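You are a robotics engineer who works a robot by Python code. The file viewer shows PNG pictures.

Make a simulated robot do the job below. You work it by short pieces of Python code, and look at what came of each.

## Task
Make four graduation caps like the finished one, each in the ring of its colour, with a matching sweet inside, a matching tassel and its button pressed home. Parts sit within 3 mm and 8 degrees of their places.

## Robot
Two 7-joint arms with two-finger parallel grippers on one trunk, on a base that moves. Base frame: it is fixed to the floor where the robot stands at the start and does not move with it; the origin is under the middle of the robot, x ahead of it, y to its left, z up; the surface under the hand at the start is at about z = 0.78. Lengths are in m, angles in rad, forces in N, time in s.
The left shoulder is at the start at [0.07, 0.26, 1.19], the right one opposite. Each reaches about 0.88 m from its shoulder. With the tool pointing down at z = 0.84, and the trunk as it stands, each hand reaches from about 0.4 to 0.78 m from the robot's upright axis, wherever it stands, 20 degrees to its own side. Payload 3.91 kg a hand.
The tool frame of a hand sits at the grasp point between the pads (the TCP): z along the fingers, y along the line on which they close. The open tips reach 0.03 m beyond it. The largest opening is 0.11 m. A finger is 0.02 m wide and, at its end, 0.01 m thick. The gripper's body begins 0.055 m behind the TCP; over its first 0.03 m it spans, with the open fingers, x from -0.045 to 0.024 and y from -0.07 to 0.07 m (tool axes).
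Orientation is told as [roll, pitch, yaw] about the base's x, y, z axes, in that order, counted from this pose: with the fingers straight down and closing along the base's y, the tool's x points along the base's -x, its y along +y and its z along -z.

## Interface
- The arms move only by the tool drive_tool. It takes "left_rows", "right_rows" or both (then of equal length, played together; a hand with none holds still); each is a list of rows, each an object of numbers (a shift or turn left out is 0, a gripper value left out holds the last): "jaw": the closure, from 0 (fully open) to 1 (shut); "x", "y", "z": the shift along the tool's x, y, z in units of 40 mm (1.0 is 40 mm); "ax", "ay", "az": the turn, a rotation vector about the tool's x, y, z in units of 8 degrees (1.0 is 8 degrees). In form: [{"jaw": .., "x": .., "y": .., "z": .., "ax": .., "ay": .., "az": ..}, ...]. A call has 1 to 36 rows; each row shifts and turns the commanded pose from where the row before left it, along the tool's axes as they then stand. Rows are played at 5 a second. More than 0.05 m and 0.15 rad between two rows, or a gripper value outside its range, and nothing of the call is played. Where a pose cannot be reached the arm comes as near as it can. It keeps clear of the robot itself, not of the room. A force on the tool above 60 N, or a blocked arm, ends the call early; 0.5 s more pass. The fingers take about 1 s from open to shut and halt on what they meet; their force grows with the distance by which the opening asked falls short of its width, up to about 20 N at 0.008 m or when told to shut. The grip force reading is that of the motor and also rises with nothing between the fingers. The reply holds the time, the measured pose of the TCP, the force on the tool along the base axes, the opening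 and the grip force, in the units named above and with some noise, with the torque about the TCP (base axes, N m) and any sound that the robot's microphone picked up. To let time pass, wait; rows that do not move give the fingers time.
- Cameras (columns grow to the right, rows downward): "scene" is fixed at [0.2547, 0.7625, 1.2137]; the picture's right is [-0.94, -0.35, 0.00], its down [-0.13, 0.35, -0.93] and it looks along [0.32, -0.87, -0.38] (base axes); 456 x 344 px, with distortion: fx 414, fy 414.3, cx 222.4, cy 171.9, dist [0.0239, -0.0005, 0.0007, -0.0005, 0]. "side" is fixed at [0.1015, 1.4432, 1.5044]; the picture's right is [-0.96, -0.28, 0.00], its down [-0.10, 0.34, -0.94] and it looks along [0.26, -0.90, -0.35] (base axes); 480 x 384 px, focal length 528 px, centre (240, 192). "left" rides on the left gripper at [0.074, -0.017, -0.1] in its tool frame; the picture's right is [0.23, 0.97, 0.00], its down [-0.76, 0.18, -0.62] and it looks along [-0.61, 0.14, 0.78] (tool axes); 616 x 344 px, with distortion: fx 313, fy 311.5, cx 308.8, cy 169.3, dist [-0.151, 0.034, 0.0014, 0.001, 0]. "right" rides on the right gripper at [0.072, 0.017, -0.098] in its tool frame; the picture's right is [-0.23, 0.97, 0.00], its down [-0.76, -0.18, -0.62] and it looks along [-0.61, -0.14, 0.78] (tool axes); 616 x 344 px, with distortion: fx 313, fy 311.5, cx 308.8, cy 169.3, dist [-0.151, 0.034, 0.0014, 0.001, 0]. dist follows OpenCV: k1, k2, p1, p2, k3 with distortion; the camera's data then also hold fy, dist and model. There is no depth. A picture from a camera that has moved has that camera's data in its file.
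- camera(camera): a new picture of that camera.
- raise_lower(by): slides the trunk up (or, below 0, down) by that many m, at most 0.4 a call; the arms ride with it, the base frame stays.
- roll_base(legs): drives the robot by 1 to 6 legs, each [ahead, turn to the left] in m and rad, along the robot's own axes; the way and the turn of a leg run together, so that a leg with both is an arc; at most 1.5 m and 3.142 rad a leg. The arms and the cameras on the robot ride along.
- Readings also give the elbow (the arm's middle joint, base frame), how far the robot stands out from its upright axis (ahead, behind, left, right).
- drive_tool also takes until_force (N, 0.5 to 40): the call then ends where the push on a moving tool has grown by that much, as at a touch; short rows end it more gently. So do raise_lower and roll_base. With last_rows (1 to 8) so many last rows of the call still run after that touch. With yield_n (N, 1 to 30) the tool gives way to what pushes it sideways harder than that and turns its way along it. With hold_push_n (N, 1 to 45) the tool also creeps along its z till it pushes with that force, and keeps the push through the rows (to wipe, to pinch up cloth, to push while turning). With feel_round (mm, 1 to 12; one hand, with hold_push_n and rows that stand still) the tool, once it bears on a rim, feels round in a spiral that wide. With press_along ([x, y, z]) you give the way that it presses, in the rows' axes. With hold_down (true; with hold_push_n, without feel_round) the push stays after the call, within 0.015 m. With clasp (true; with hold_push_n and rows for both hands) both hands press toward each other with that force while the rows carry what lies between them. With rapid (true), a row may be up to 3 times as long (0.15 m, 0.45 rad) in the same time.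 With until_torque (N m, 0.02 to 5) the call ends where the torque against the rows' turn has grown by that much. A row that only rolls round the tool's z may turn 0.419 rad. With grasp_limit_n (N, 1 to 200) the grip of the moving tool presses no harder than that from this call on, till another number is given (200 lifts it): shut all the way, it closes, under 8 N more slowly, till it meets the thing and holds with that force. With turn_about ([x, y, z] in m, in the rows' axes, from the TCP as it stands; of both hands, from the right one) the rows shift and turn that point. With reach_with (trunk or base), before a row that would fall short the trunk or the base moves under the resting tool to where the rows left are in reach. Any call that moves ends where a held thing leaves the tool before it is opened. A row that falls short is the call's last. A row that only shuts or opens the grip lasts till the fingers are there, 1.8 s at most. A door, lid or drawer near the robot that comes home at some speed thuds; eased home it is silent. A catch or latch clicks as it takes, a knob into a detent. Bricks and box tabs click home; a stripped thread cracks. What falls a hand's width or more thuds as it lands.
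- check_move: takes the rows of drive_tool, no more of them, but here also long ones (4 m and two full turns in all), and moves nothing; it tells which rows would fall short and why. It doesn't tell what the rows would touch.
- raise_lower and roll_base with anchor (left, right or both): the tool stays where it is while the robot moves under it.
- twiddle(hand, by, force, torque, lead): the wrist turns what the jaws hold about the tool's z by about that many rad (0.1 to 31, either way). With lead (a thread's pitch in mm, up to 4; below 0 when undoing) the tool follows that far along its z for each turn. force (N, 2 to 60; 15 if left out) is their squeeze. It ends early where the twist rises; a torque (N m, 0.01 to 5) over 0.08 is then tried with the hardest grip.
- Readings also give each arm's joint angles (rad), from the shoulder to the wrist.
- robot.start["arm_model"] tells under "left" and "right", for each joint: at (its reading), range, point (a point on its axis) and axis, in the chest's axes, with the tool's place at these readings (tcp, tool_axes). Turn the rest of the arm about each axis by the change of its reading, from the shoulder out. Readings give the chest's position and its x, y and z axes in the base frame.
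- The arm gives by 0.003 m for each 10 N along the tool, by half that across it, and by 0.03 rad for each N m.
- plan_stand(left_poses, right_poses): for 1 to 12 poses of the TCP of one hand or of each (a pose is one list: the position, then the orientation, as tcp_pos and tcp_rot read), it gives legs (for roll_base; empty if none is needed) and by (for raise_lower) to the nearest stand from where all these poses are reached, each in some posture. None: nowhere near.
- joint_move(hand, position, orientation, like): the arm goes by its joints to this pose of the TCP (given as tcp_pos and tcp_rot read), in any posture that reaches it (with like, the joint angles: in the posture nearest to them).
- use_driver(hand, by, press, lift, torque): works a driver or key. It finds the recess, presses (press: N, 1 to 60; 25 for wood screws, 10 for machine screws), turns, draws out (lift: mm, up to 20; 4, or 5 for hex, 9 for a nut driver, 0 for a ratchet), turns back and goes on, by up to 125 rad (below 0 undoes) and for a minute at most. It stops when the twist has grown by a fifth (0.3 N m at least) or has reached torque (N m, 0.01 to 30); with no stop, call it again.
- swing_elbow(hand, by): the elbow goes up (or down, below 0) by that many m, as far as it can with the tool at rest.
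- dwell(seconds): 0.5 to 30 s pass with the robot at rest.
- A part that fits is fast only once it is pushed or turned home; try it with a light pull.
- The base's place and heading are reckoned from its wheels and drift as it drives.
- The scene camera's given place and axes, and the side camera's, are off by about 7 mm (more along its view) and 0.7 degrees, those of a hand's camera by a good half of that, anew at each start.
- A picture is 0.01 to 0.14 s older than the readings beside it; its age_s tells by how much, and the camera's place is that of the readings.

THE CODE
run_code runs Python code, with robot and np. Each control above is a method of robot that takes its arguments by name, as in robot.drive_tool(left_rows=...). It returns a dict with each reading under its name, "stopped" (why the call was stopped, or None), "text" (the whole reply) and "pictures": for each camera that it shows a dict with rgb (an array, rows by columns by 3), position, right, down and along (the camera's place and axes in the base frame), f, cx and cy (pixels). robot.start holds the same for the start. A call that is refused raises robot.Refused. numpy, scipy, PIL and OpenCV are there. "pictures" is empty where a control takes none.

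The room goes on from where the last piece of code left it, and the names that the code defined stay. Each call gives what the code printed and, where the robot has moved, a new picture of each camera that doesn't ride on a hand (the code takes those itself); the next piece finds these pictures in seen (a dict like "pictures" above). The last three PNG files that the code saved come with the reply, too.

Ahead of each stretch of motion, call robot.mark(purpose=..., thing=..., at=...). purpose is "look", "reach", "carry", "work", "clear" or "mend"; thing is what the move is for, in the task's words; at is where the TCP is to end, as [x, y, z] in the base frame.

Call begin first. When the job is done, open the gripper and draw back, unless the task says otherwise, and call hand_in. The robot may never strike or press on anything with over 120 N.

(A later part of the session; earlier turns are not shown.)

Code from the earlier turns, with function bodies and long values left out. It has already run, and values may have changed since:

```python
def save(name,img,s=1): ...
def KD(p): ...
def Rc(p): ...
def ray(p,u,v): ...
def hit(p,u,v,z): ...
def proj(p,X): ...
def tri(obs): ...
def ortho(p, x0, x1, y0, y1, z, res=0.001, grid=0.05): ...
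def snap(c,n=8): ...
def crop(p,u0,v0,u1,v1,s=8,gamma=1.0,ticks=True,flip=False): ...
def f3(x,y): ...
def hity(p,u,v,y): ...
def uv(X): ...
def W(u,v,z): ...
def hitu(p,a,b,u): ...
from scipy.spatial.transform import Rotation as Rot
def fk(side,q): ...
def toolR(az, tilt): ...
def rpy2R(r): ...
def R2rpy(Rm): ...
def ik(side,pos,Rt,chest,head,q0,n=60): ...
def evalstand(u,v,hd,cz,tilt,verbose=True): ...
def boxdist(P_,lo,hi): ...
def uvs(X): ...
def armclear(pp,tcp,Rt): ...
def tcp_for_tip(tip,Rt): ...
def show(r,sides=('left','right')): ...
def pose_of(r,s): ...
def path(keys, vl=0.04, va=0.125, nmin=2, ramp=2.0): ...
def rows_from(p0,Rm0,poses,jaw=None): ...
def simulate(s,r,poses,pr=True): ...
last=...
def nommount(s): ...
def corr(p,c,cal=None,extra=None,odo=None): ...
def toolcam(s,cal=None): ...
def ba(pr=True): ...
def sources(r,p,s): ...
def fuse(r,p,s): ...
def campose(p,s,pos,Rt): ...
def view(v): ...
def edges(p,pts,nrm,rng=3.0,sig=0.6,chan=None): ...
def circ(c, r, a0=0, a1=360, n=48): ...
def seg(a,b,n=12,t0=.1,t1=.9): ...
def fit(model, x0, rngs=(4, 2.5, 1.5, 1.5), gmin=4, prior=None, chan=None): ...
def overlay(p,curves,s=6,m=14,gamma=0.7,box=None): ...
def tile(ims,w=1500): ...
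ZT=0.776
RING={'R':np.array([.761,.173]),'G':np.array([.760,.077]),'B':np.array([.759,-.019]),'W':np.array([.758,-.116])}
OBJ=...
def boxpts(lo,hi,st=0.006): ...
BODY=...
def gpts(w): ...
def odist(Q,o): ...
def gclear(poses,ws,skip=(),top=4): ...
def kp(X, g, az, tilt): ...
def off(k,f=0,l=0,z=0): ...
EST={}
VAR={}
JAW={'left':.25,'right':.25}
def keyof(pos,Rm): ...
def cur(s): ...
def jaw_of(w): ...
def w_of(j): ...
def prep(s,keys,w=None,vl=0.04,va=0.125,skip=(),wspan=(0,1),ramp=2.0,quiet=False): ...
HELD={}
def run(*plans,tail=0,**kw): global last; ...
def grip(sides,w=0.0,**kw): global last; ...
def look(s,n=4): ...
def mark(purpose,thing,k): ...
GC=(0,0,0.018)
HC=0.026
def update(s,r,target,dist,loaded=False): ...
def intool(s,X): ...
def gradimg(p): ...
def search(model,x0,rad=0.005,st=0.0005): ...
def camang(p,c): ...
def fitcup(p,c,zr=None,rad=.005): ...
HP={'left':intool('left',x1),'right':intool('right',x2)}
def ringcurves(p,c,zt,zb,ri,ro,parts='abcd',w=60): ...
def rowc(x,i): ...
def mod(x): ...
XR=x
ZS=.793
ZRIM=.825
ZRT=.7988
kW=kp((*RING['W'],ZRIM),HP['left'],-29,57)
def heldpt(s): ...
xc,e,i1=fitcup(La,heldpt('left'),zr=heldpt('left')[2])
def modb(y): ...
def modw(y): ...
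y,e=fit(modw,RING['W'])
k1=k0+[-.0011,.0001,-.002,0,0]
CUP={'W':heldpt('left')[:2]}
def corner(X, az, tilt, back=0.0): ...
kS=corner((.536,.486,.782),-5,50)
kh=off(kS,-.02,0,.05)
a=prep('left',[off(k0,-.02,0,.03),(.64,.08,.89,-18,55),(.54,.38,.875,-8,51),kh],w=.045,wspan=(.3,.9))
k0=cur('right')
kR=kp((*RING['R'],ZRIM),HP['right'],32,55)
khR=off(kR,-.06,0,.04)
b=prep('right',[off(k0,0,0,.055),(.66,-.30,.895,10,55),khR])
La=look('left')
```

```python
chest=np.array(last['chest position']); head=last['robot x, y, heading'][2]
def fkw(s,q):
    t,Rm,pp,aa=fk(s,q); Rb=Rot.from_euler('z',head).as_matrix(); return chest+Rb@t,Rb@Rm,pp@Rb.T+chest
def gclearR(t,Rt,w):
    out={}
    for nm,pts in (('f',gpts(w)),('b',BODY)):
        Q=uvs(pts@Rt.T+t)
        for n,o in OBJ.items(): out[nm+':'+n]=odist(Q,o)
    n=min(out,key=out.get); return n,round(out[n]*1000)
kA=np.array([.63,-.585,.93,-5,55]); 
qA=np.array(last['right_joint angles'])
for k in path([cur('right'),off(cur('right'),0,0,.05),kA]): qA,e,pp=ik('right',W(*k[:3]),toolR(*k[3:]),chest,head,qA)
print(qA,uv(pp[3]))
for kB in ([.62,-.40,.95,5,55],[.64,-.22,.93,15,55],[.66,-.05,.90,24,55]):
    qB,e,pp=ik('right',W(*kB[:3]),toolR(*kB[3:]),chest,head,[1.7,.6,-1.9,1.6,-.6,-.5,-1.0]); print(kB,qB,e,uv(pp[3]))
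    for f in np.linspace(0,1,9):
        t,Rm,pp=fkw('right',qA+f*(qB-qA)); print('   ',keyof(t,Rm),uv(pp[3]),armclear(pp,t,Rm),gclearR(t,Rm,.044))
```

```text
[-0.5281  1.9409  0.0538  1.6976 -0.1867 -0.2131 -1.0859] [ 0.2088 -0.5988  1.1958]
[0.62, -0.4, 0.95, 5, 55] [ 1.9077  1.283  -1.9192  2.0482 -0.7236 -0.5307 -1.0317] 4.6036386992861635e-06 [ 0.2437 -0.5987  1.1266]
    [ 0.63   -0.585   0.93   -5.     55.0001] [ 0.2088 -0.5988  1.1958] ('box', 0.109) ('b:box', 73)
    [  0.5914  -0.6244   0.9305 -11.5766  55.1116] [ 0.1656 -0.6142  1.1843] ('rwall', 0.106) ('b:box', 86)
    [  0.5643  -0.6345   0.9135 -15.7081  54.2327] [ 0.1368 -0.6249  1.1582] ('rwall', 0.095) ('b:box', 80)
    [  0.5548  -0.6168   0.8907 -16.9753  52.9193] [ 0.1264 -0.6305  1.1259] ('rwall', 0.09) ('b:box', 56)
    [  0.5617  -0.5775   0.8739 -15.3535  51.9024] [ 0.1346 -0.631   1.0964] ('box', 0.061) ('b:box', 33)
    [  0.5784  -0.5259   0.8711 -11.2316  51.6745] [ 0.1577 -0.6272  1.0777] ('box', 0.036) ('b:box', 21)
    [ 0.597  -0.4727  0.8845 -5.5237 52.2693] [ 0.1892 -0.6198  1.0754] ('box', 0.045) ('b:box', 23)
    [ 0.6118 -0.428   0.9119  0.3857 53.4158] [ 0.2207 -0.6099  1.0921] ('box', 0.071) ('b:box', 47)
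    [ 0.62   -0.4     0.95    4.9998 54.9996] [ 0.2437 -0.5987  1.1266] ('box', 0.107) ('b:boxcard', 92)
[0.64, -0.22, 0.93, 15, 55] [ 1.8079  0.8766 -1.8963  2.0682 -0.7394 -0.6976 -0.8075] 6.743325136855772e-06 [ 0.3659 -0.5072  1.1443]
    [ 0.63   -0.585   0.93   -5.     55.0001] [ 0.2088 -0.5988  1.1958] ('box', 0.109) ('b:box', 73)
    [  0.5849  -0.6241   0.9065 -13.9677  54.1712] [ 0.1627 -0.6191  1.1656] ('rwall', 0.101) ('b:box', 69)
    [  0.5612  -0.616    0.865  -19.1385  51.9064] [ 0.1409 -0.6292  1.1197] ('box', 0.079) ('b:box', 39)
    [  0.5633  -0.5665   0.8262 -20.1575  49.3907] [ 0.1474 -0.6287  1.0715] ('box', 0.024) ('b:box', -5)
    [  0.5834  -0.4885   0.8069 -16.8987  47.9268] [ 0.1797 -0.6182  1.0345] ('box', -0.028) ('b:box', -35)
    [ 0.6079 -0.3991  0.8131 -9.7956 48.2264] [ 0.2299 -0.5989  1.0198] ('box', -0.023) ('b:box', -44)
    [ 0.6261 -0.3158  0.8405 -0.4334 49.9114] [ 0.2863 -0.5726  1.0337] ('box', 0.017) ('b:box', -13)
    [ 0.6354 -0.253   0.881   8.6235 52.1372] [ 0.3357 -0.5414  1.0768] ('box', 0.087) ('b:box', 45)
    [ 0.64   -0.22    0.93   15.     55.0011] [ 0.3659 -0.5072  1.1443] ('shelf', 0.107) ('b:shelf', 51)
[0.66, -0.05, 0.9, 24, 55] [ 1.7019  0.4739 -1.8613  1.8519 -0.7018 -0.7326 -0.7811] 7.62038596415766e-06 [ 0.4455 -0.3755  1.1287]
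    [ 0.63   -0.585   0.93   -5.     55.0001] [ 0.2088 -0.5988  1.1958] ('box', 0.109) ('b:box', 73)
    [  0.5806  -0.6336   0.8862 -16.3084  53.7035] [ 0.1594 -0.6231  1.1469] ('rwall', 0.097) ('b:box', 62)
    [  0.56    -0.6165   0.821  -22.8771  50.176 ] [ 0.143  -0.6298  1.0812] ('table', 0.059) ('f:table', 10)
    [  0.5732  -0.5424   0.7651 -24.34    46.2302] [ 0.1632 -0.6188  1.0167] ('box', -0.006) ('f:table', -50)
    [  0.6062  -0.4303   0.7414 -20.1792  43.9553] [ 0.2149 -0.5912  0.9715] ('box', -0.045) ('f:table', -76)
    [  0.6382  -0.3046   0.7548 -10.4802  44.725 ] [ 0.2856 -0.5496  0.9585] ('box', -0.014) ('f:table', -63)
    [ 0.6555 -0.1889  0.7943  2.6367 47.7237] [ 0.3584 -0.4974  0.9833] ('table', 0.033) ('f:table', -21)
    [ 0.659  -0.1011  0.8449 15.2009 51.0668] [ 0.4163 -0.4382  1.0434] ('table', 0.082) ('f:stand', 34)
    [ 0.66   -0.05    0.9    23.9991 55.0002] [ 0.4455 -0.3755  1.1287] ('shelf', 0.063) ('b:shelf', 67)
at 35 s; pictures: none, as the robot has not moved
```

```python
for kA,kB in (([.62,-.60,.955,-6,57],[.61,-.50,.98,0,57]),([.63,-.60,.95,-6,55],[.62,-.46,.98,3,55])):
  qA=np.array(last['right_joint angles'])
  for k in path([cur('right'),off(cur('right'),0,0,.05),kA]): qA,e,pp=ik('right',W(*k[:3]),toolR(*k[3:]),chest,head,qA)
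  print(qA,uv(pp[3]))
  for sd in ([1.7,1.3,-1.7,1.9,-.6,-.5,-1.0],[1.9,1.3,-1.9,1.9,-.6,-.5,-1.0]):
    qB,e,pp=ik('right',W(*kB[:3]),toolR(*kB[3:]),chest,head,sd); print(kB,qB,e,uv(pp[3]))
    for f in np.linspace(0,1,7):
        t,Rm,pp=fkw('right',qA+f*(qB-qA)); print('   ',keyof(t,Rm),uv(pp[3]),armclear(pp,t,Rm),gclearR(t,Rm,.044))
```

```text
[-0.3587  1.8948 -0.023   1.7139 -0.2405 -0.2078 -1.124 ] [ 0.184  -0.6073  1.1931]
[0.61, -0.5, 0.98, 0, 57] [ 1.8066  1.4641 -1.6827  1.9362 -0.7772 -0.403  -1.1983] 1.5193779007243687e-06 [ 0.1837 -0.6214  1.105 ]
    [ 0.62   -0.6     0.955  -6.0002 56.9999] [ 0.184  -0.6073  1.1931] ('rwall', 0.113) ('b:box', 97)
    [  0.5849  -0.6342   0.9584 -11.3845  57.1443] [ 0.1431 -0.62    1.1775] ('rwall', 0.1) ('b:rwall', 98)
    [  0.5649  -0.6388   0.9464 -13.8742  56.4551] [ 0.1203 -0.6282  1.149 ] ('rwall', 0.092) ('b:rwall', 93)
    [  0.5639  -0.6176   0.9335 -13.2196  55.6575] [ 0.1179 -0.6318  1.1187] ('rwall', 0.088) ('b:box', 89)
    [ 0.5771 -0.5796  0.9319 -9.8575 55.4078] [ 0.1331 -0.6312  1.097 ] ('rwall', 0.089) ('b:box', 81)
    [ 0.5954 -0.5364  0.9476 -4.9064 55.9015] [ 0.1583 -0.6274  1.0914] ('rwall', 0.093) ('b:boxcard', 91)
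    [ 0.61   -0.5     0.98   -0.0002 56.9999] [ 0.1837 -0.6214  1.105 ] ('rwall', 0.099) ('b:boxcard', 118)
[0.61, -0.5, 0.98, 0, 57] [ 1.9935  1.4592 -1.8938  1.9379 -0.7498 -0.3973 -1.1886] 1.0805531877097126e-06 [ 0.183  -0.6213  1.1121]
    [ 0.62   -0.6     0.955  -6.0002 56.9999] [ 0.184  -0.6073  1.1931] ('rwall', 0.113) ('b:box', 97)
    [  0.5818  -0.6378   0.9575 -11.8278  57.1733] [ 0.1402 -0.6206  1.177 ] ('rwall', 0.099) ('b:rwall', 94)
    [  0.561   -0.642    0.9424 -14.4337  56.3974] [ 0.1166 -0.6289  1.1466] ('rwall', 0.091) ('b:rwall', 90)
    [  0.5617  -0.6176   0.9272 -13.554   55.537 ] [ 0.1158 -0.6322  1.115 ] ('rwall', 0.088) ('b:box', 85)
    [ 0.5773 -0.5762  0.9259 -9.7965 55.3197] [ 0.1335 -0.6312  1.0944] ('rwall', 0.089) ('b:box', 76)
    [ 0.5966 -0.5323  0.9442 -4.6126 55.874 ] [ 0.16   -0.627   1.0929] ('rwall', 0.093) ('b:boxcard', 87)
    [ 0.61   -0.5     0.98   -0.0001 56.9999] [ 0.183  -0.6213  1.1121] ('rwall', 0.099) ('b:boxcard', 118)
[-0.4579  1.9421  0.0324  1.6686 -0.2363 -0.1711 -1.079 ] [ 0.2013 -0.5994  1.2021]
[0.62, -0.46, 0.98, 3, 55] [ 1.817   1.382  -1.6807  1.9532 -0.8358 -0.4071 -1.1331] 4.656386726642389e-05 [ 0.2124 -0.6123  1.1132]
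    [ 0.63 -0.6   0.95 -6.   55.  ] [ 0.2013 -0.5994  1.2021] ('rwall', 0.121) ('b:box', 96)
    [  0.5856  -0.6429   0.9533 -12.8441  55.1456] [ 0.151  -0.6167  1.1855] ('rwall', 0.103) ('b:rwall', 89)
    [  0.5611  -0.6458   0.9349 -15.9178  54.0681] [ 0.1237 -0.6276  1.1511] ('rwall', 0.092) ('b:rwall', 86)
    [  0.5622  -0.6143   0.9161 -14.8061  52.9062] [ 0.1234 -0.6316  1.1143] ('rwall', 0.088) ('b:box', 78)
    [  0.5812  -0.5616   0.9146 -10.0599  52.6538] [ 0.146  -0.6295  1.0899] ('box', 0.088) ('b:box', 68)
    [ 0.6041 -0.5046  0.9368 -3.3069 53.4652] [ 0.1805 -0.6224  1.0884] ('box', 0.096) ('b:box', 80)
    [ 0.62   -0.46    0.98    2.9978 55.001 ] [ 0.2124 -0.6123  1.1132] ('rwall', 0.108) ('b:boxcard', 121)
[0.62, -0.46, 0.98, 3, 55] [ 1.9915  1.3741 -1.8934  1.9559 -0.7903 -0.3975 -1.1183] 2.496931887707623e-05 [ 0.2111 -0.6118  1.1248]
    [ 0.63 -0.6   0.95 -6.   55.  ] [ 0.2013 -0.5994  1.2021] ('rwall', 0.121) ('b:box', 96)
    [  0.5822  -0.6466   0.9519 -13.2938  55.192 ] [ 0.1479 -0.6174  1.1851] ('rwall', 0.103) ('b:rwall', 86)
    [  0.5571  -0.6484   0.9297 -16.446   54.0216] [ 0.1201 -0.6283  1.1485] ('rwall', 0.092) ('b:rwall', 83)
    [  0.5607  -0.6124   0.9085 -15.0211  52.8183] [ 0.1221 -0.632   1.1106] ('rwall', 0.088) ('b:box', 72)
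    [ 0.5825 -0.5555  0.9078 -9.7798 52.6429] [ 0.1478 -0.6292  1.0884] ('box', 0.08) ('b:box', 61)
    [ 0.6062 -0.4983  0.9333 -2.7972 53.5061] [ 0.1833 -0.6217  1.0926] ('box', 0.093) ('b:box', 76)
    [ 0.62   -0.46    0.98    2.9996 55.0022] [ 0.2111 -0.6118  1.1248] ('rwall', 0.108) ('b:boxcard', 121)
at 35 s; pictures: none, as the robot has not moved
```

```python
kA=np.array([.62,-.60,.955,-6,57]); kB=np.array([.61,-.50,.98,0,57])
mark('carry','red cup',kR)
a=prep('right',[off(cur('right'),0,0,.05),kA]); run(a)
qB,e,pp=ik('right',W(*kB[:3]),toolR(*kB[3:]),chest,head,[1.7,1.3,-1.7,1.9,-.6,-.5,-1.0])
last=robot.joint_move(hand='right',position=[float(x) for x in W(*kB[:3])],orientation=[float(x) for x in R2rpy(toolR(*kB[3:]))],like=[float(x) for x in qB]); show(last,['right'])
VAR['right']=.75**2; update('right',last,kB,.2)
b=prep('right',[(.63,-.22,.915,14,55),khR])
simulate('right',last,np.vstack([b['ps'],path([khR,off(kR,0,0,.012),kR])]))
print(robot.check_move(right_rows=rows_from(*EST['right'],np.vstack([b['ps'],path([khR,off(kR,0,0,.012),kR])])))['text'])
```

```text
right 6 rows; arm ('table', 0.054) hand [('b:box', 17.8), ('f:table', 20.6), ('b:conf', 26.9), ('b:boxcard', 38.1)]
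t 36.2 stopped: None
  right uvz [ 0.6198 -0.6     0.9528] az -6.2 tilt 56.9 F [-0.2, -0.6, -0.2] open 0.0412 grip 12.0 
     q [-0.353, 1.904, -0.044, 1.717, -0.232, -0.208, -1.112] elbow [ 0.1872 -0.6072  1.1956]
  chest [-0.0007, 0.0001, 1.0916] base [-0.0014, 0.0006, -0.21]
  >> ["right joints allow a turn about the tool's z of: [4.189, -2.443]"]
   resid right [-0.6 -0.1 -2. ] mrad [ 2.6  3.2 -3.2]
t 40.6 stopped: None
  right uvz [ 0.6104 -0.5005  0.9799] az -0.1 tilt 56.9 F [-0.5, -0.1, 0.4] open 0.0412 grip 11.8 
     q [1.063, 1.436, -0.829, 1.932, -0.906, -0.438, -1.232] elbow [ 0.19   -0.6195  1.0714]
  chest [-0.0004, 0.0001, 1.0914] base [-0.0014, 0.0006, -0.21]
   resid right [-0.1  0.1  0.4] mrad [-1.5  2.2 -3.7]
right 19 rows; arm ('box', 0.037) hand [('f:ringG', 48.0), ('f:stand', 50.9), ('f:ringR', 53.3), ('f:ringB', 64.3)]
0 [ 0.61  -0.491  0.978  0.341 56.846] e 0.000 [ 1.06  1.43 -0.83  1.95 -0.91 -0.45 -1.22] [ 0.19 -0.62  1.07] ('rwall', 0.101)
3 [ 0.614 -0.389  0.95   5.451 55.824] e 0.000 [ 1.09  1.24 -0.86  2.07 -1.04 -0.61 -1.09] [ 0.25 -0.59  1.04] ('box', 0.107)
6 [ 0.624 -0.277  0.926 11.096 55.106] e 0.000 [ 1.15  0.98 -0.94  2.11 -1.18 -0.77 -0.96] [ 0.33 -0.54  1.01] ('box', 0.103)
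9 [ 0.637 -0.165  0.906 16.802 55.   ] e 0.000 [ 1.18  0.72 -1.02  2.03 -1.22 -0.89 -0.93] [ 0.39 -0.46  0.99] ('box', 0.058)
12 [ 0.656 -0.053  0.889 22.508 55.   ] e 0.000 [ 1.18  0.47 -1.09  1.83 -1.09 -0.95 -1.11] [ 0.43 -0.38  0.97] ('box', 0.037)
15 [ 0.681  0.059  0.876 28.204 55.   ] e 0.000 [ 1.21  0.24 -1.18  1.54 -0.83 -0.91 -1.37] [ 0.45 -0.29  0.97] ('box', 0.065)
18 [ 0.699  0.133  0.869 32.    55.   ] e 0.000 [ 1.25  0.07 -1.25  1.28 -0.68 -0.8  -1.52] [ 0.45 -0.22  0.98] ('shelf', 0.068)
21 [ 0.742  0.159  0.851 32.    55.   ] e 0.000 [ 1.28 -0.06 -1.3   0.96 -0.54 -0.63 -1.65] [ 0.45 -0.18  0.99] ('shelf', 0.076)
23 [ 0.75   0.164  0.829 32.    55.   ] e 0.000 [ 1.26 -0.1  -1.33  0.85 -0.48 -0.57 -1.7 ] [ 0.44 -0.16  0.99] ('table', 0.061)
every row is in reach
at 41 s; pictures: scene, side
```

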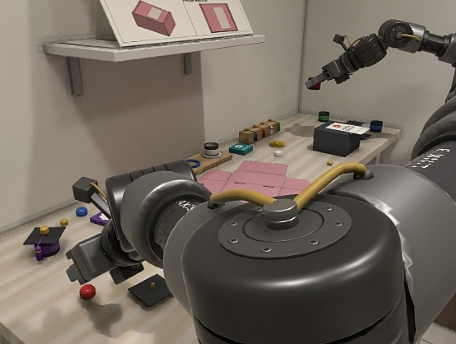

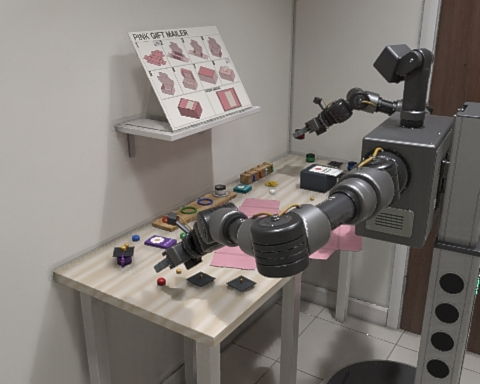

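```python
last=robot.swing_elbow(hand='right',by=0.025); show(last,['right']); update('right',last,cur('right'),.1)
b=prep('right',[(.63,-.22,.915,14,55),khR])
wc=simulate('right',last,np.vstack([b['ps'],path([khR,off(kR,0,0,.012),kR])]))
if wc[1]>0.04:
    run(b); Ra=look('right'); save('a.png',crop(Ra,0,0,616,230,2.4))
```

```text
t 41.8 stopped: None
  right uvz [ 0.6105 -0.5006  0.9797] az 0.1 tilt 57.0 F [0.4, -0.7, 0.0] open 0.0412 grip 11.6 
     q [1.342, 1.463, -1.175, 1.934, -0.827, -0.417, -1.229] elbow [ 0.1853 -0.6207  1.089 ]
  chest [0.001, -0.0014, 1.0952] base [-0.0014, 0.0006, -0.21]
   resid right [ 0.5 -0.2 -0.5] mrad [-2.4  0.1  5.7]
right 19 rows; arm ('shelf', 0.06) hand [('f:ringG', 48.0), ('f:stand', 50.9), ('f:ringR', 53.3), ('f:ringB', 64.3)]
0 [ 0.61  -0.491  0.977  0.465 56.858] e 0.000 [ 1.34  1.45 -1.18  1.96 -0.83 -0.44 -1.21] [ 0.19 -0.62  1.09] ('rwall', 0.099)
3 [ 0.614 -0.389  0.95   5.514 55.829] e 0.000 [ 1.33  1.29 -1.2   2.09 -0.91 -0.6  -1.07] [ 0.25 -0.6   1.07] ('box', 0.107)
6 [ 0.624 -0.277  0.926 11.112 55.107] e 0.000 [ 1.34  1.04 -1.25  2.12 -1.02 -0.75 -0.93] [ 0.33 -0.55  1.06] ('box', 0.108)
9 [ 0.637 -0.165  0.906 16.79  55.   ] e 0.000 [ 1.35  0.76 -1.3   2.04 -1.06 -0.86 -0.88] [ 0.4  -0.47  1.04] ('box', 0.104)
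12 [ 0.656 -0.053  0.889 22.488 55.   ] e 0.000 [ 1.33  0.5  -1.34  1.85 -0.97 -0.9  -0.99] [ 0.44 -0.39  1.02] ('shelf', 0.068)
15 [ 0.681  0.059  0.876 28.191 55.   ] e 0.000 [ 1.34  0.26 -1.4   1.55 -0.78 -0.83 -1.21] [ 0.46 -0.29  1.01] ('shelf', 0.06)
18 [ 0.699  0.133  0.869 32.    55.   ] e 0.000 [ 1.35  0.08 -1.44  1.29 -0.66 -0.72 -1.34] [ 0.46 -0.23  1.02] ('shelf', 0.06)
21 [ 0.742  0.159  0.851 32.    55.   ] e 0.000 [ 1.36 -0.06 -1.48  0.96 -0.54 -0.55 -1.47] [ 0.45 -0.18  1.02] ('shelf', 0.068)
23 [ 0.75   0.164  0.829 32.    55.   ] e 0.000 [ 1.33 -0.1  -1.51  0.85 -0.47 -0.5  -1.51] [ 0.45 -0.16  1.01] ('table', 0.061)
t 46.0 stopped: None
  right uvz [0.6983 0.1299 0.8706] az 32.1 tilt 55.0 F [-0.1, 0.3, -0.2] open 0.0412 grip 11.7 
     q [1.351, 0.084, -1.429, 1.297, -0.66, -0.719, -1.344] elbow [ 0.4596 -0.2307  1.017 ]
  chest [0.0012, -0.0014, 1.0949] base [-0.0014, 0.0006, -0.212]
  >> ["right joints allow a turn about the tool's z of: [3.142, -2.618]"]
   resid right [-0.8 -2.4  1.7] mrad [4.3 0.3 2.4]
at 46 s; pictures: scene, side, a.png
```

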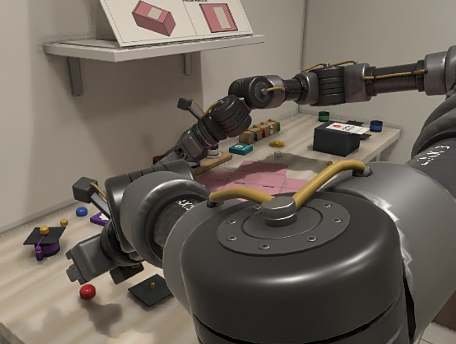

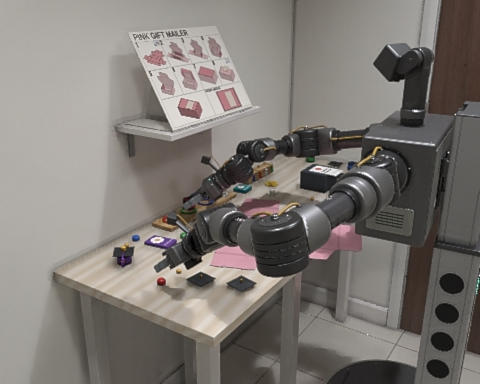

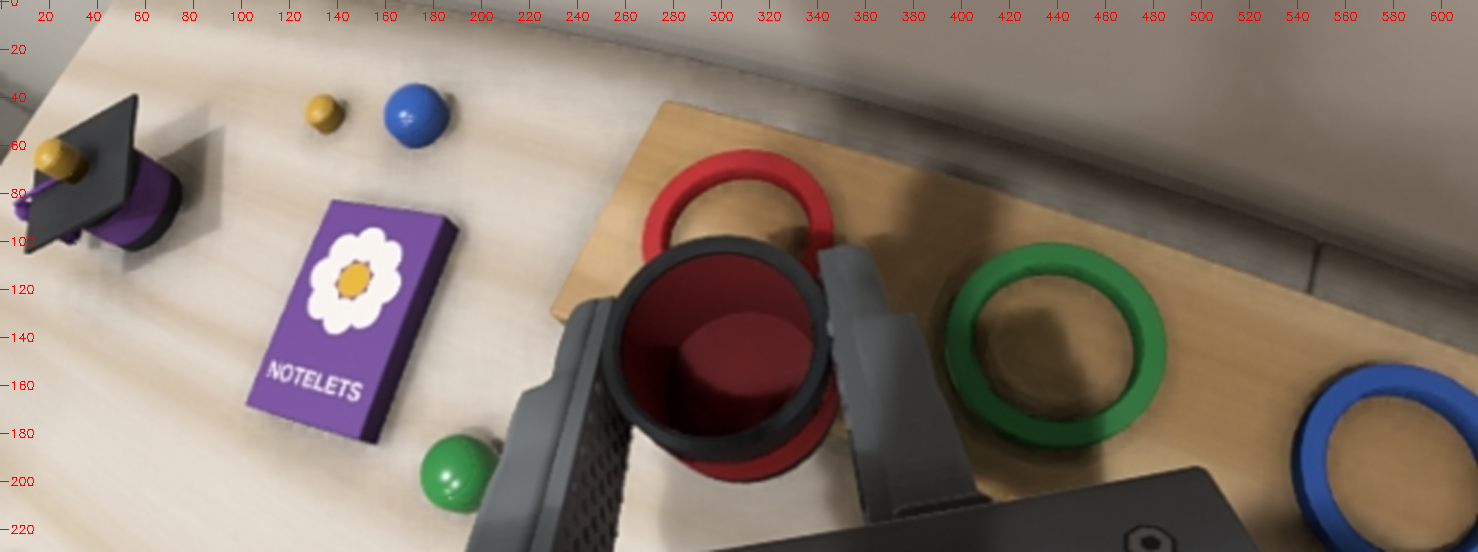

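```python
def fitring(p,c,parts='abcd',w=70,rad=.004):
    m=lambda y: ringcurves(p,y[:2],*XR[4:8],parts,w)
    y,e=fit(m,search(m,c,rad),rngs=(2,1.5,1.5)); return y,e,[q[1][0] for q in m(y)]
cs=[]
for k,parts,w in (('R','ac',75),('G','abcd',80),('B','bd',60)):
    y,e,c=fitring(Ra,RING[k],parts,w); print(k,y,e,y-RING[k]); cs+=c
def mod(x):
    o=[]
    for i,parts,w in ((3,'ac',75),(2,'abcd',80),(1,'bd',60)): o+=ringcurves(Ra,rowc(x,i),*x[4:8],parts,w)
    return o
x,e=fit(mod,XR,prior=lambda x:[(x[3]-.0964)*1e5],rngs=(4,3,2,1.5)); print(x,e,[rowc(x,i) for i in range(4)])
xc,e,i1=fitcup(Ra,heldpt('right'),zr=None); print(xc,e,intool('right',xc),HP['right'])
xc2,e,i1=fitcup(Ra,heldpt('right'),zr=heldpt('right')[2]); print(xc2,e,intool('right',xc2))
save('a.png',tile([overlay(Ra,cs,4,10),i1]))
```

```text
R [0.7607 0.1721] 0.3784751797362085 [-0.0004 -0.0002]
G [0.7595 0.0763] 0.3426288384905284 [-0.0008  0.0004]
B [ 0.7584 -0.0199] 0.08488671324717348 [-0.0011  0.0007]
[ 0.7575 -0.1166  0.0012  0.0964  0.7982  0.7914  0.0224  0.029 ] 0.20492868648246473 [array([ 0.7575, -0.1166]), array([ 0.7587, -0.0202]), array([0.7599, 0.0762]), array([0.7611, 0.1726])]
[0.7093 0.1389 0.8671 0.0218 0.0183] 0.12993359645839395 [ 0.0051 -0.0008  0.0118] [ 0.0044 -0.001   0.013 ]
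[0.7097 0.1394 0.8658 0.0221 0.0184] 0.12993445376816617 [ 0.0044 -0.0011  0.013 ]
at 46 s; pictures: a.png
```

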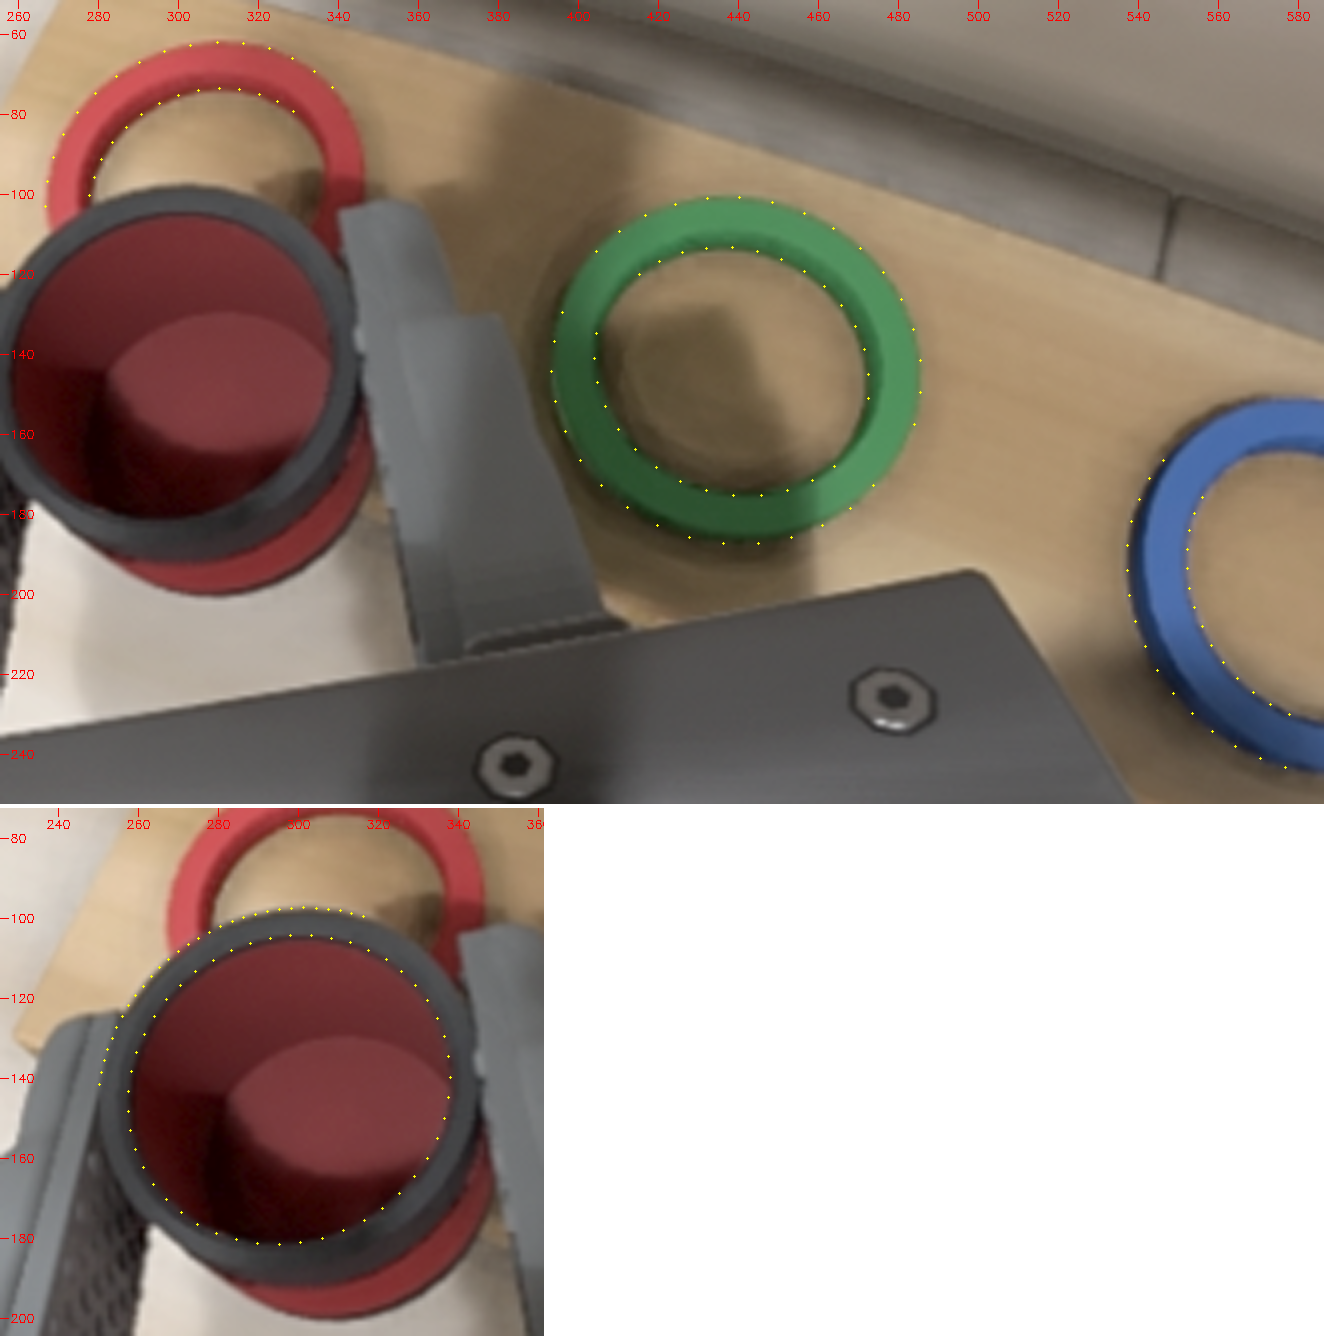

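```python
RING['R']=np.array([.7608,.1723]); RING['G']=np.array([.7600,.0761]); RING['B']=np.array([.7590,-.0203])
HP['right']=(intool('right',xc)+intool('right',xc2))/2
def cup_over(s,k,az,tilt):
    kk=kp((*RING[k],ZRIM),HP[s],az,tilt)
    a=prep(s,[off(kk,-.010,0,.02),off(kk,0,0,.011)],vl=.02); run(a)
    p=look(s); h=heldpt(s); xc,e,i1=fitcup(p,h,zr=h[2],rad=.002); print('cup',xc,e)
    y,e,c=fitring(p,RING[k],'bd',55,.003); print('ring',y,e,'ring-cup mm',1000*(y-xc[:2]))
    save('a.png',tile([overlay(p,c+[circ((*xc[:2],xc[2]-.032),.0214)[0],circ(xc[:3],.0181)[0]],6,20,.55),crop(p,0,0,616,230,2)]))
    return xc,y
xc,y=cup_over('right','R',32,55)
```

```text
right 6 rows; arm ('shelf', 0.06) hand [('f:ringR', 15.4), ('f:stand', 21.2), ('f:wall', 29.4), ('b:ringG', 35.4)]
t 47.6 stopped: None
  right uvz [0.7522 0.1659 0.8377] az 32.0 tilt 55.1 F [0.2, 0.7, 0.3] open 0.0412 grip 11.7 
     q [1.344, -0.103, -1.499, 0.85, -0.492, -0.497, -1.513] elbow [ 0.4464 -0.1581  1.0119]
  chest [0.0011, -0.0011, 1.0949] base [-0.0014, 0.0006, -0.212]
  >> ["right joints allow a turn about the tool's z of: [2.618, -2.443]"]
   resid right [ 1.1  1.3 -0.9] mrad [-4.3 -2.7  2.8]
cup [0.7612 0.1727 0.8357 0.022  0.0184] 0.138030351648637
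ring [0.7601 0.1721] 0.20963516847388913 ring-cup mm [-1.1174 -0.6756]
at 48 s; pictures: scene, side, a.png
```

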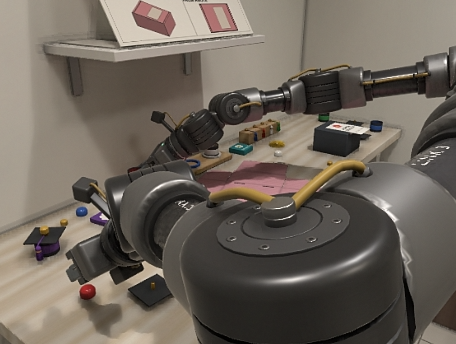

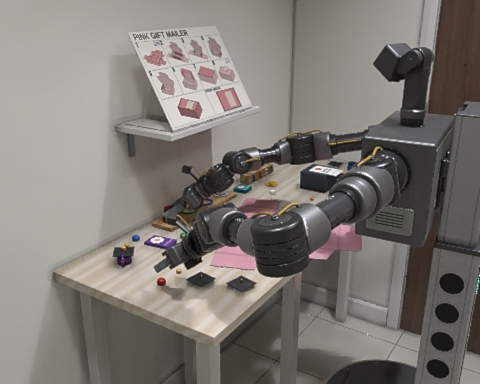

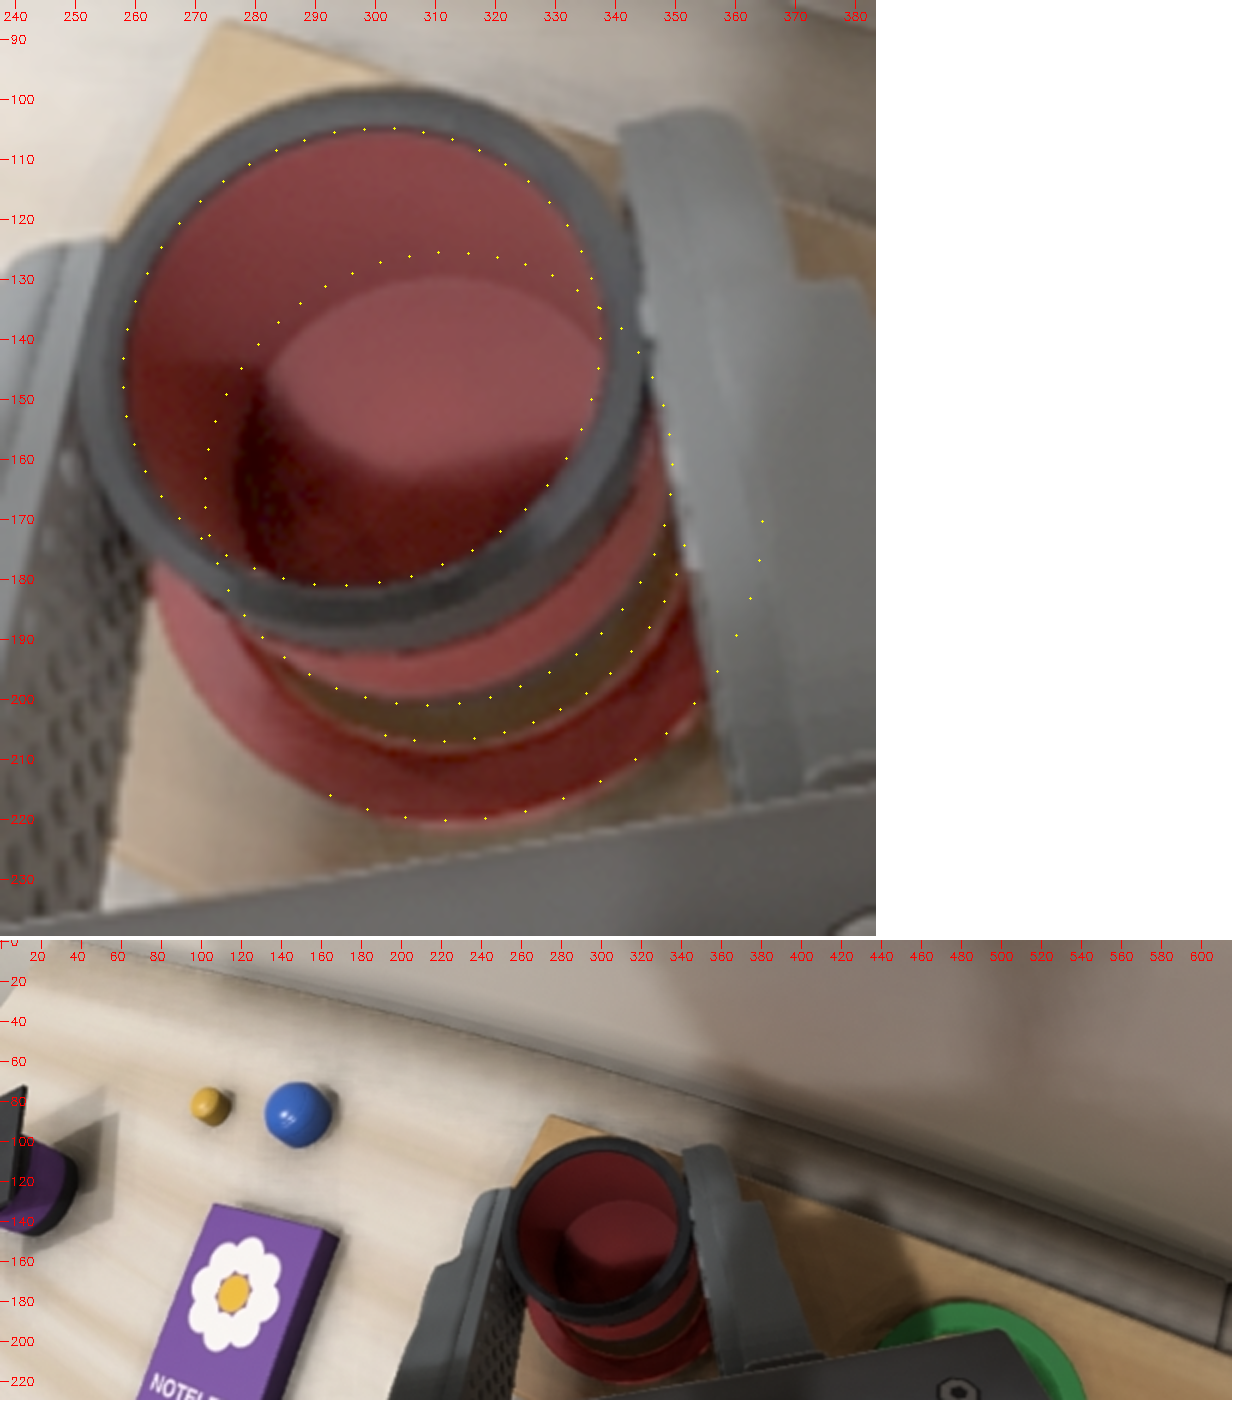

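```python
def setdown(s,d,depth=.016,f=3):
    k0=cur(s); k1=k0+[d[0],d[1],-.002,0,0]
    a=prep(s,[k1,off(k1,0,0,-(depth-.002))],vl=.003,quiet=True)
    r=run(a,until_force=f); print('held point',heldpt(s)); return r
r=setdown('right',0.85*(y-xc[:2]))
Ra=look('right'); im0=crop(Ra,220,70,390,230,4,.6)
if r['stopped'] and heldpt('right')[2]<.828:
    CUP['R']=heldpt('right')[:2]; OBJ['cupR']=('c',*CUP['R'],.0215,.825); k0=cur('right')
    kG=kp((.6772,-.734,ZT+HC+.001),GC,-28,55); kh=off(kG,-.015,0,.04)
    mark('clear','red cup',kh); grip(['right'],w=.056)
    a=prep('right',[off(k0,-.025,0,.035),(.655,-.10,.89,15,55),(.645,-.46,.895,-10,55),kh],w=.066,wspan=(.3,.9)); print(gclear([kG],.066))
    simulate('right',last,a['ps'])
save('a.png',im0)
```

```text
t 49.7 stopped: stopped in row 8 (right hand): the force on the tool changed by as much as was asked; the commanded pose now lies on the row's line, as far along as the tool got
  right uvz [0.7504 0.1657 0.8272] az 32.0 tilt 55.4 F [-0.9, -0.9, 0.8] open 0.0412 grip 11.3 
     q [1.326, -0.105, -1.515, 0.84, -0.461, -0.492, -1.522] elbow [ 0.4453 -0.1602  1.009 ]
  chest [0.001, -0.0011, 1.0949] base [-0.0014, 0.0006, -0.21]
  >> ["right joints allow a turn about the tool's z of: [2.618, -2.443]", "stopped in row 8 (right hand): the force on the tool changed by as much as was asked; the commanded pose now lies on the row's line, as far along as the tool got"]
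held point [0.761  0.1735 0.8244]
t 50.4 stopped: None
  right uvz [0.7512 0.1651 0.8263] az 32.2 tilt 55.3 F [0.4, 0.2, -0.6] open 0.056 grip 0.0 
     q [1.326, -0.101, -1.515, 0.846, -0.461, -0.494, -1.522] elbow [ 0.4442 -0.1608  1.004 ]
  chest [0.0013, -0.0009, 1.0949] base [-0.0014, 0.0006, -0.21]
  >> ["right joints allow a turn about the tool's z of: [2.618, -2.443]"]
right 26 rows; arm ('box', 0.05) hand [('f:cupR', 6.2), ('f:ringR', 12.7), ('f:stand', 18.5), ('f:rwall', 21.8)]
[('f:cupG', 12.0), ('f:table', 12.3), ('f:rwall', 15.0), ('b:pinD', 18.2)]
0 [ 0.747  0.165  0.836 32.05  55.316] e 0.000 [ 1.34 -0.09 -1.5   0.9  -0.49 -0.52 -1.5 ] [ 0.45 -0.17  1.01] ('table', 0.068)
3 [ 0.698  0.089  0.877 28.289 55.215] e 0.000 [ 1.34  0.17 -1.4   1.42 -0.73 -0.8  -1.27] [ 0.46 -0.26  1.02] ('shelf', 0.054)
6 [ 0.666 -0.023  0.887 20.388 55.05 ] e 0.000 [ 1.31  0.41 -1.3   1.76 -1.   -0.95 -0.98] [ 0.45 -0.35  1.01] ('shelf', 0.062)
9 [ 0.653 -0.139  0.891 12.31  55.   ] e 0.000 [ 1.29  0.64 -1.25  1.94 -1.15 -0.97 -0.81] [ 0.42 -0.43  1.02] ('box', 0.081)
12 [ 0.648 -0.256  0.893  4.203 55.   ] e 0.000 [ 1.26  0.89 -1.21  2.02 -1.09 -0.93 -0.84] [ 0.36 -0.51  1.02] ('box', 0.097)
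15 [ 0.646 -0.373  0.895 -3.956 55.   ] e 0.000 [ 1.2   1.12 -1.18  1.98 -0.93 -0.84 -0.98] [ 0.29 -0.57  1.04] ('box', 0.053)
18 [  0.645  -0.49    0.894 -12.089  55.   ] e 0.000 [ 1.14  1.29 -1.17  1.85 -0.76 -0.71 -1.13] [ 0.24 -0.6   1.05] ('box', 0.052)
21 [  0.647  -0.606   0.88  -20.127  55.   ] e 0.000 [ 1.09  1.37 -1.18  1.61 -0.6  -0.57 -1.25] [ 0.21 -0.61  1.06] ('box', 0.069)
24 [  0.65   -0.711   0.856 -27.349  55.   ] e 0.000 [ 1.06  1.34 -1.2   1.27 -0.48 -0.41 -1.35] [ 0.22 -0.61  1.05] ('rwall', 0.082)
25 [  0.651  -0.72    0.853 -28.     55.   ] e 0.000 [ 1.06  1.33 -1.21  1.24 -0.48 -0.39 -1.36] [ 0.22 -0.61  1.05] ('rwall', 0.073)
at 50 s; pictures: scene, side, a.png
```

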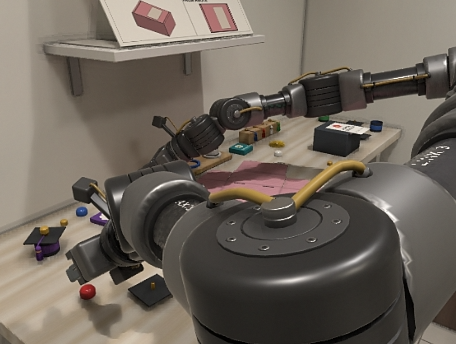

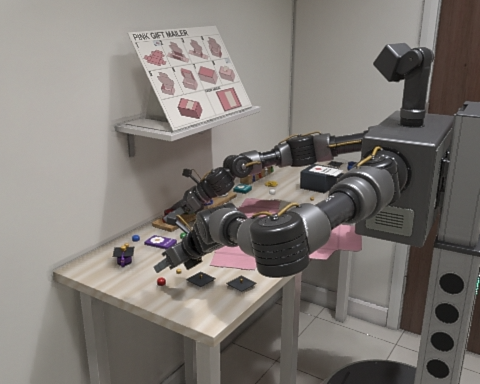

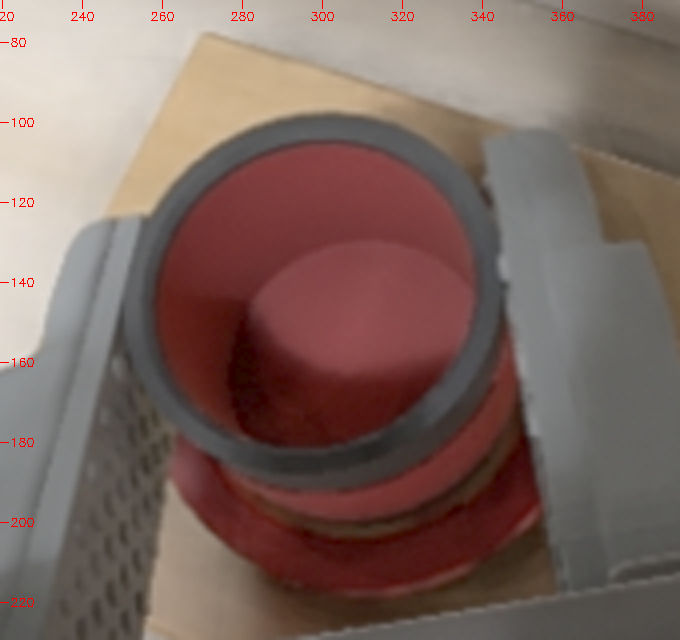

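```python
kG=kp((.6772,-.734,ZT+HC+.001),GC,-32,55); kh=off(kG,-.015,0,.04)
a=prep('right',[off(k0,-.025,0,.035),(.655,-.10,.89,15,55),(.645,-.46,.895,-12,55),kh],w=.064,wspan=(.3,.9))
mark('reach','green cup',kG); run(a)
Ra=look('right'); x,e,im=fitcup(Ra,np.array([.6772,-.734,.809]),zr=.809); print(x,e)
save('a.png',tile([crop(Ra,0,0,616,230,2),im]))
```

```text
right 26 rows; arm ('box', 0.05) hand [('f:cupR', 6.2), ('f:ringR', 12.7), ('f:stand', 18.5), ('f:cupG', 24.1)]
t 56.0 stopped: None
  right uvz [ 0.6472 -0.7192  0.8559] az -31.8 tilt 54.9 F [-0.5, -0.5, -0.4] open 0.0638 grip 0.0 
     q [1.107, 1.33, -1.237, 1.265, -0.518, -0.476, -1.297] elbow [ 0.2241 -0.6055  1.049 ]
  chest [-0.0004, 0.0001, 1.0931] base [-0.0014, 0.0006, -0.212]
  >> ["right joints allow a turn about the tool's z of: [6.283, -1.745]"]
   resid right [-5.  -0.   3.3] mrad [1.1 3.6 4. ]
[ 0.6773 -0.7355  0.809   0.0213  0.0182] 0.15199033721833172
at 56 s; pictures: scene, side, a.png
```

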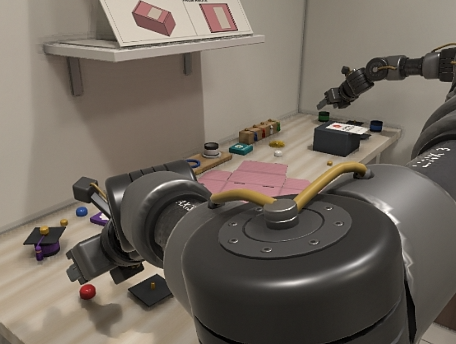

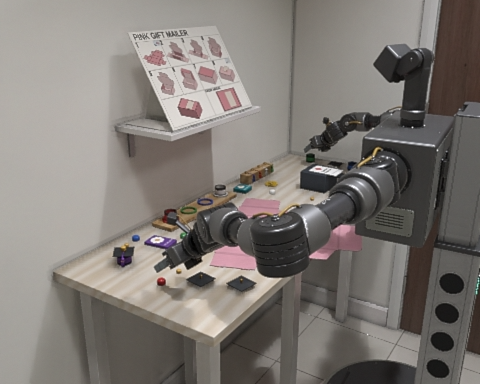

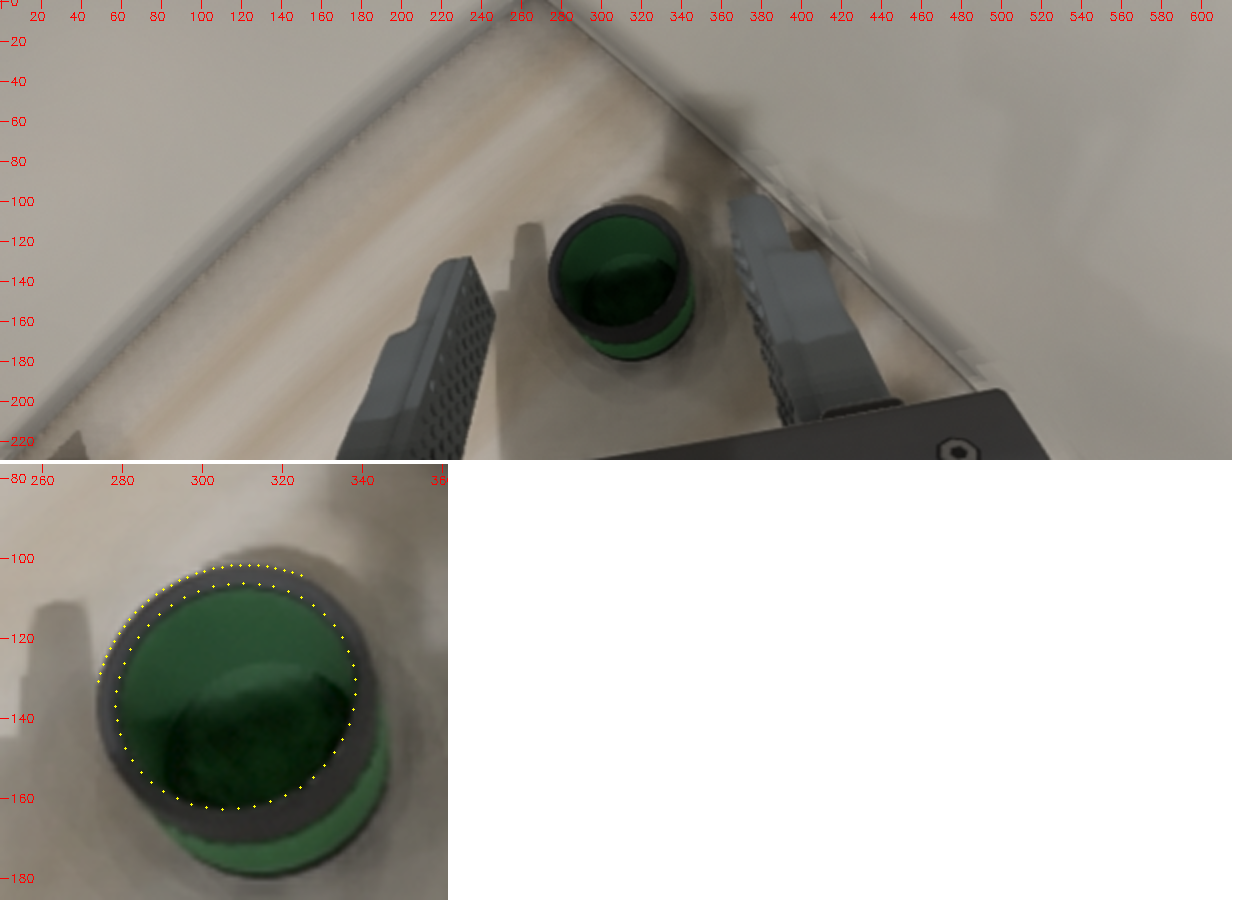

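```python
def run(*plans,tail=0,**kw):
    global last
    n=max(len(p['ps']) for p in plans)+tail; args={}
    for p in plans:
        rows=rows_from(*EST[p['s']],p['ps'],p['jw']); rows+=[{'x':0.0} for _ in range(n-len(rows))]; args[p['s']+'_rows']=rows
    ck=robot.check_move(**args)['text']
    if 'every row is in reach' not in ck: print('NOT RUN:',ck); raise RuntimeError(ck)
    r=robot.drive_tool(**args,**kw); last=r; show(r,[p['s'] for p in plans])
    for p in plans:
        s=p['s']; tgt=p['ps'][-1]
        if r['stopped']:
            pos,_=fuse(r,robot.camera(camera=s)['pictures'][s],s); K=np.vstack([cur(s),p['ps']])
            Dn=np.vstack([K[i]+np.linspace(0,1,30)[:,None]*(K[i+1]-K[i]) for i in range(len(K)-1)])
            tgt=Dn[np.linalg.norm(Dn[:,:3]-uv(pos),axis=1).argmin()]
        update(s,r,tgt,np.linalg.norm(W(*tgt[:3])-EST[s][0]))
        if r['stopped']: VAR[s]=.7**2
        if p['jw'] is not None: JAW[s]=float(p['jw'][-1]) if not r['stopped'] or s in HELD else jaw_of(r[s+'_opening'])
    return r
def show(r,sides=('left','right')):
    print('t',r.get('time'),'stopped:',(r['stopped'] or '')[:95],'chest z',r['chest position'][2])
    for s in sides:
        print(' ',s,np.round(pose_of(r,s),4),'F',r[s+'_wrist_force'],'open',r[s+'_opening'],'grip',r[s+'_gripper_force'],'q',np.round(r[s+'_joint angles'],2),'elb',np.round(uv(r[s+'_elbow']),2))
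    ex=[l for l in r['text'].split('\n') if not any(l.startswith(k) for k in ('time','left_','right_','trunk travel','robot x','stands','chest','left joints','right joints','stopped in row'))]
    if ex: print('  >>',ex)
def pick_cup(s,name,x,az,tilt):
    kk=kp((x[0],x[1],ZT+HC+.001),GC,az,tilt)
    a=prep(s,[kk],w=.06,vl=.015); r=run(a,until_force=5)
    p=look(s); x,e,im=fitcup(p,x[:3],zr=.809); t=intool(s,x); print(x,e,t)
    if not r['stopped'] and e<.25 and abs(t[1])<.003:
        grip([s],grasp_limit_n=12); p=look(s); x,e,im=fitcup(p,x[:3],zr=.809); HP[s]=intool(s,x); print(x,e,HP[s]); del OBJ[name]
    save('a.png',im)
pick_cup('right','cupG',x,-32,55)
```

```text
right 6 rows; arm ('table', 0.046) hand [('f:cupG', 8.0), ('f:table', 12.3), ('b:pinD', 16.1), ('f:rwall', 16.5)]
t 58.7 stopped:  chest z 1.0931
  right [  0.6665  -0.7267   0.8111 -32.3957  55.1197] F [0.1, -0.1, -0.1] open 0.0601 grip 0.0 q [ 1.05  1.23 -1.26  1.09 -0.4  -0.42 -1.35] elb [ 0.25 -0.59  1.02]
   resid right [ 1.9  1.3 -1.6] mrad [-4.   2.7 -5.1]
[ 0.6764 -0.7354  0.809   0.0217  0.0184] 0.10475420367770383 [0.0048 0.0015 0.013 ]
t 59.9 stopped:  chest z 1.0931
  right [  0.6663  -0.7273   0.8116 -32.2912  55.0621] F [-0.5, -0.2, 0.9] open 0.041 grip 10.4 q [ 1.05  1.23 -1.26  1.09 -0.4  -0.41 -1.35] elb [ 0.25 -0.59  1.02]
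[ 0.6776 -0.7334  0.809   0.0217  0.0183] 0.10732800651511779 [ 0.0048 -0.0009  0.0129]
at 60 s; pictures: scene, side, a.png
```

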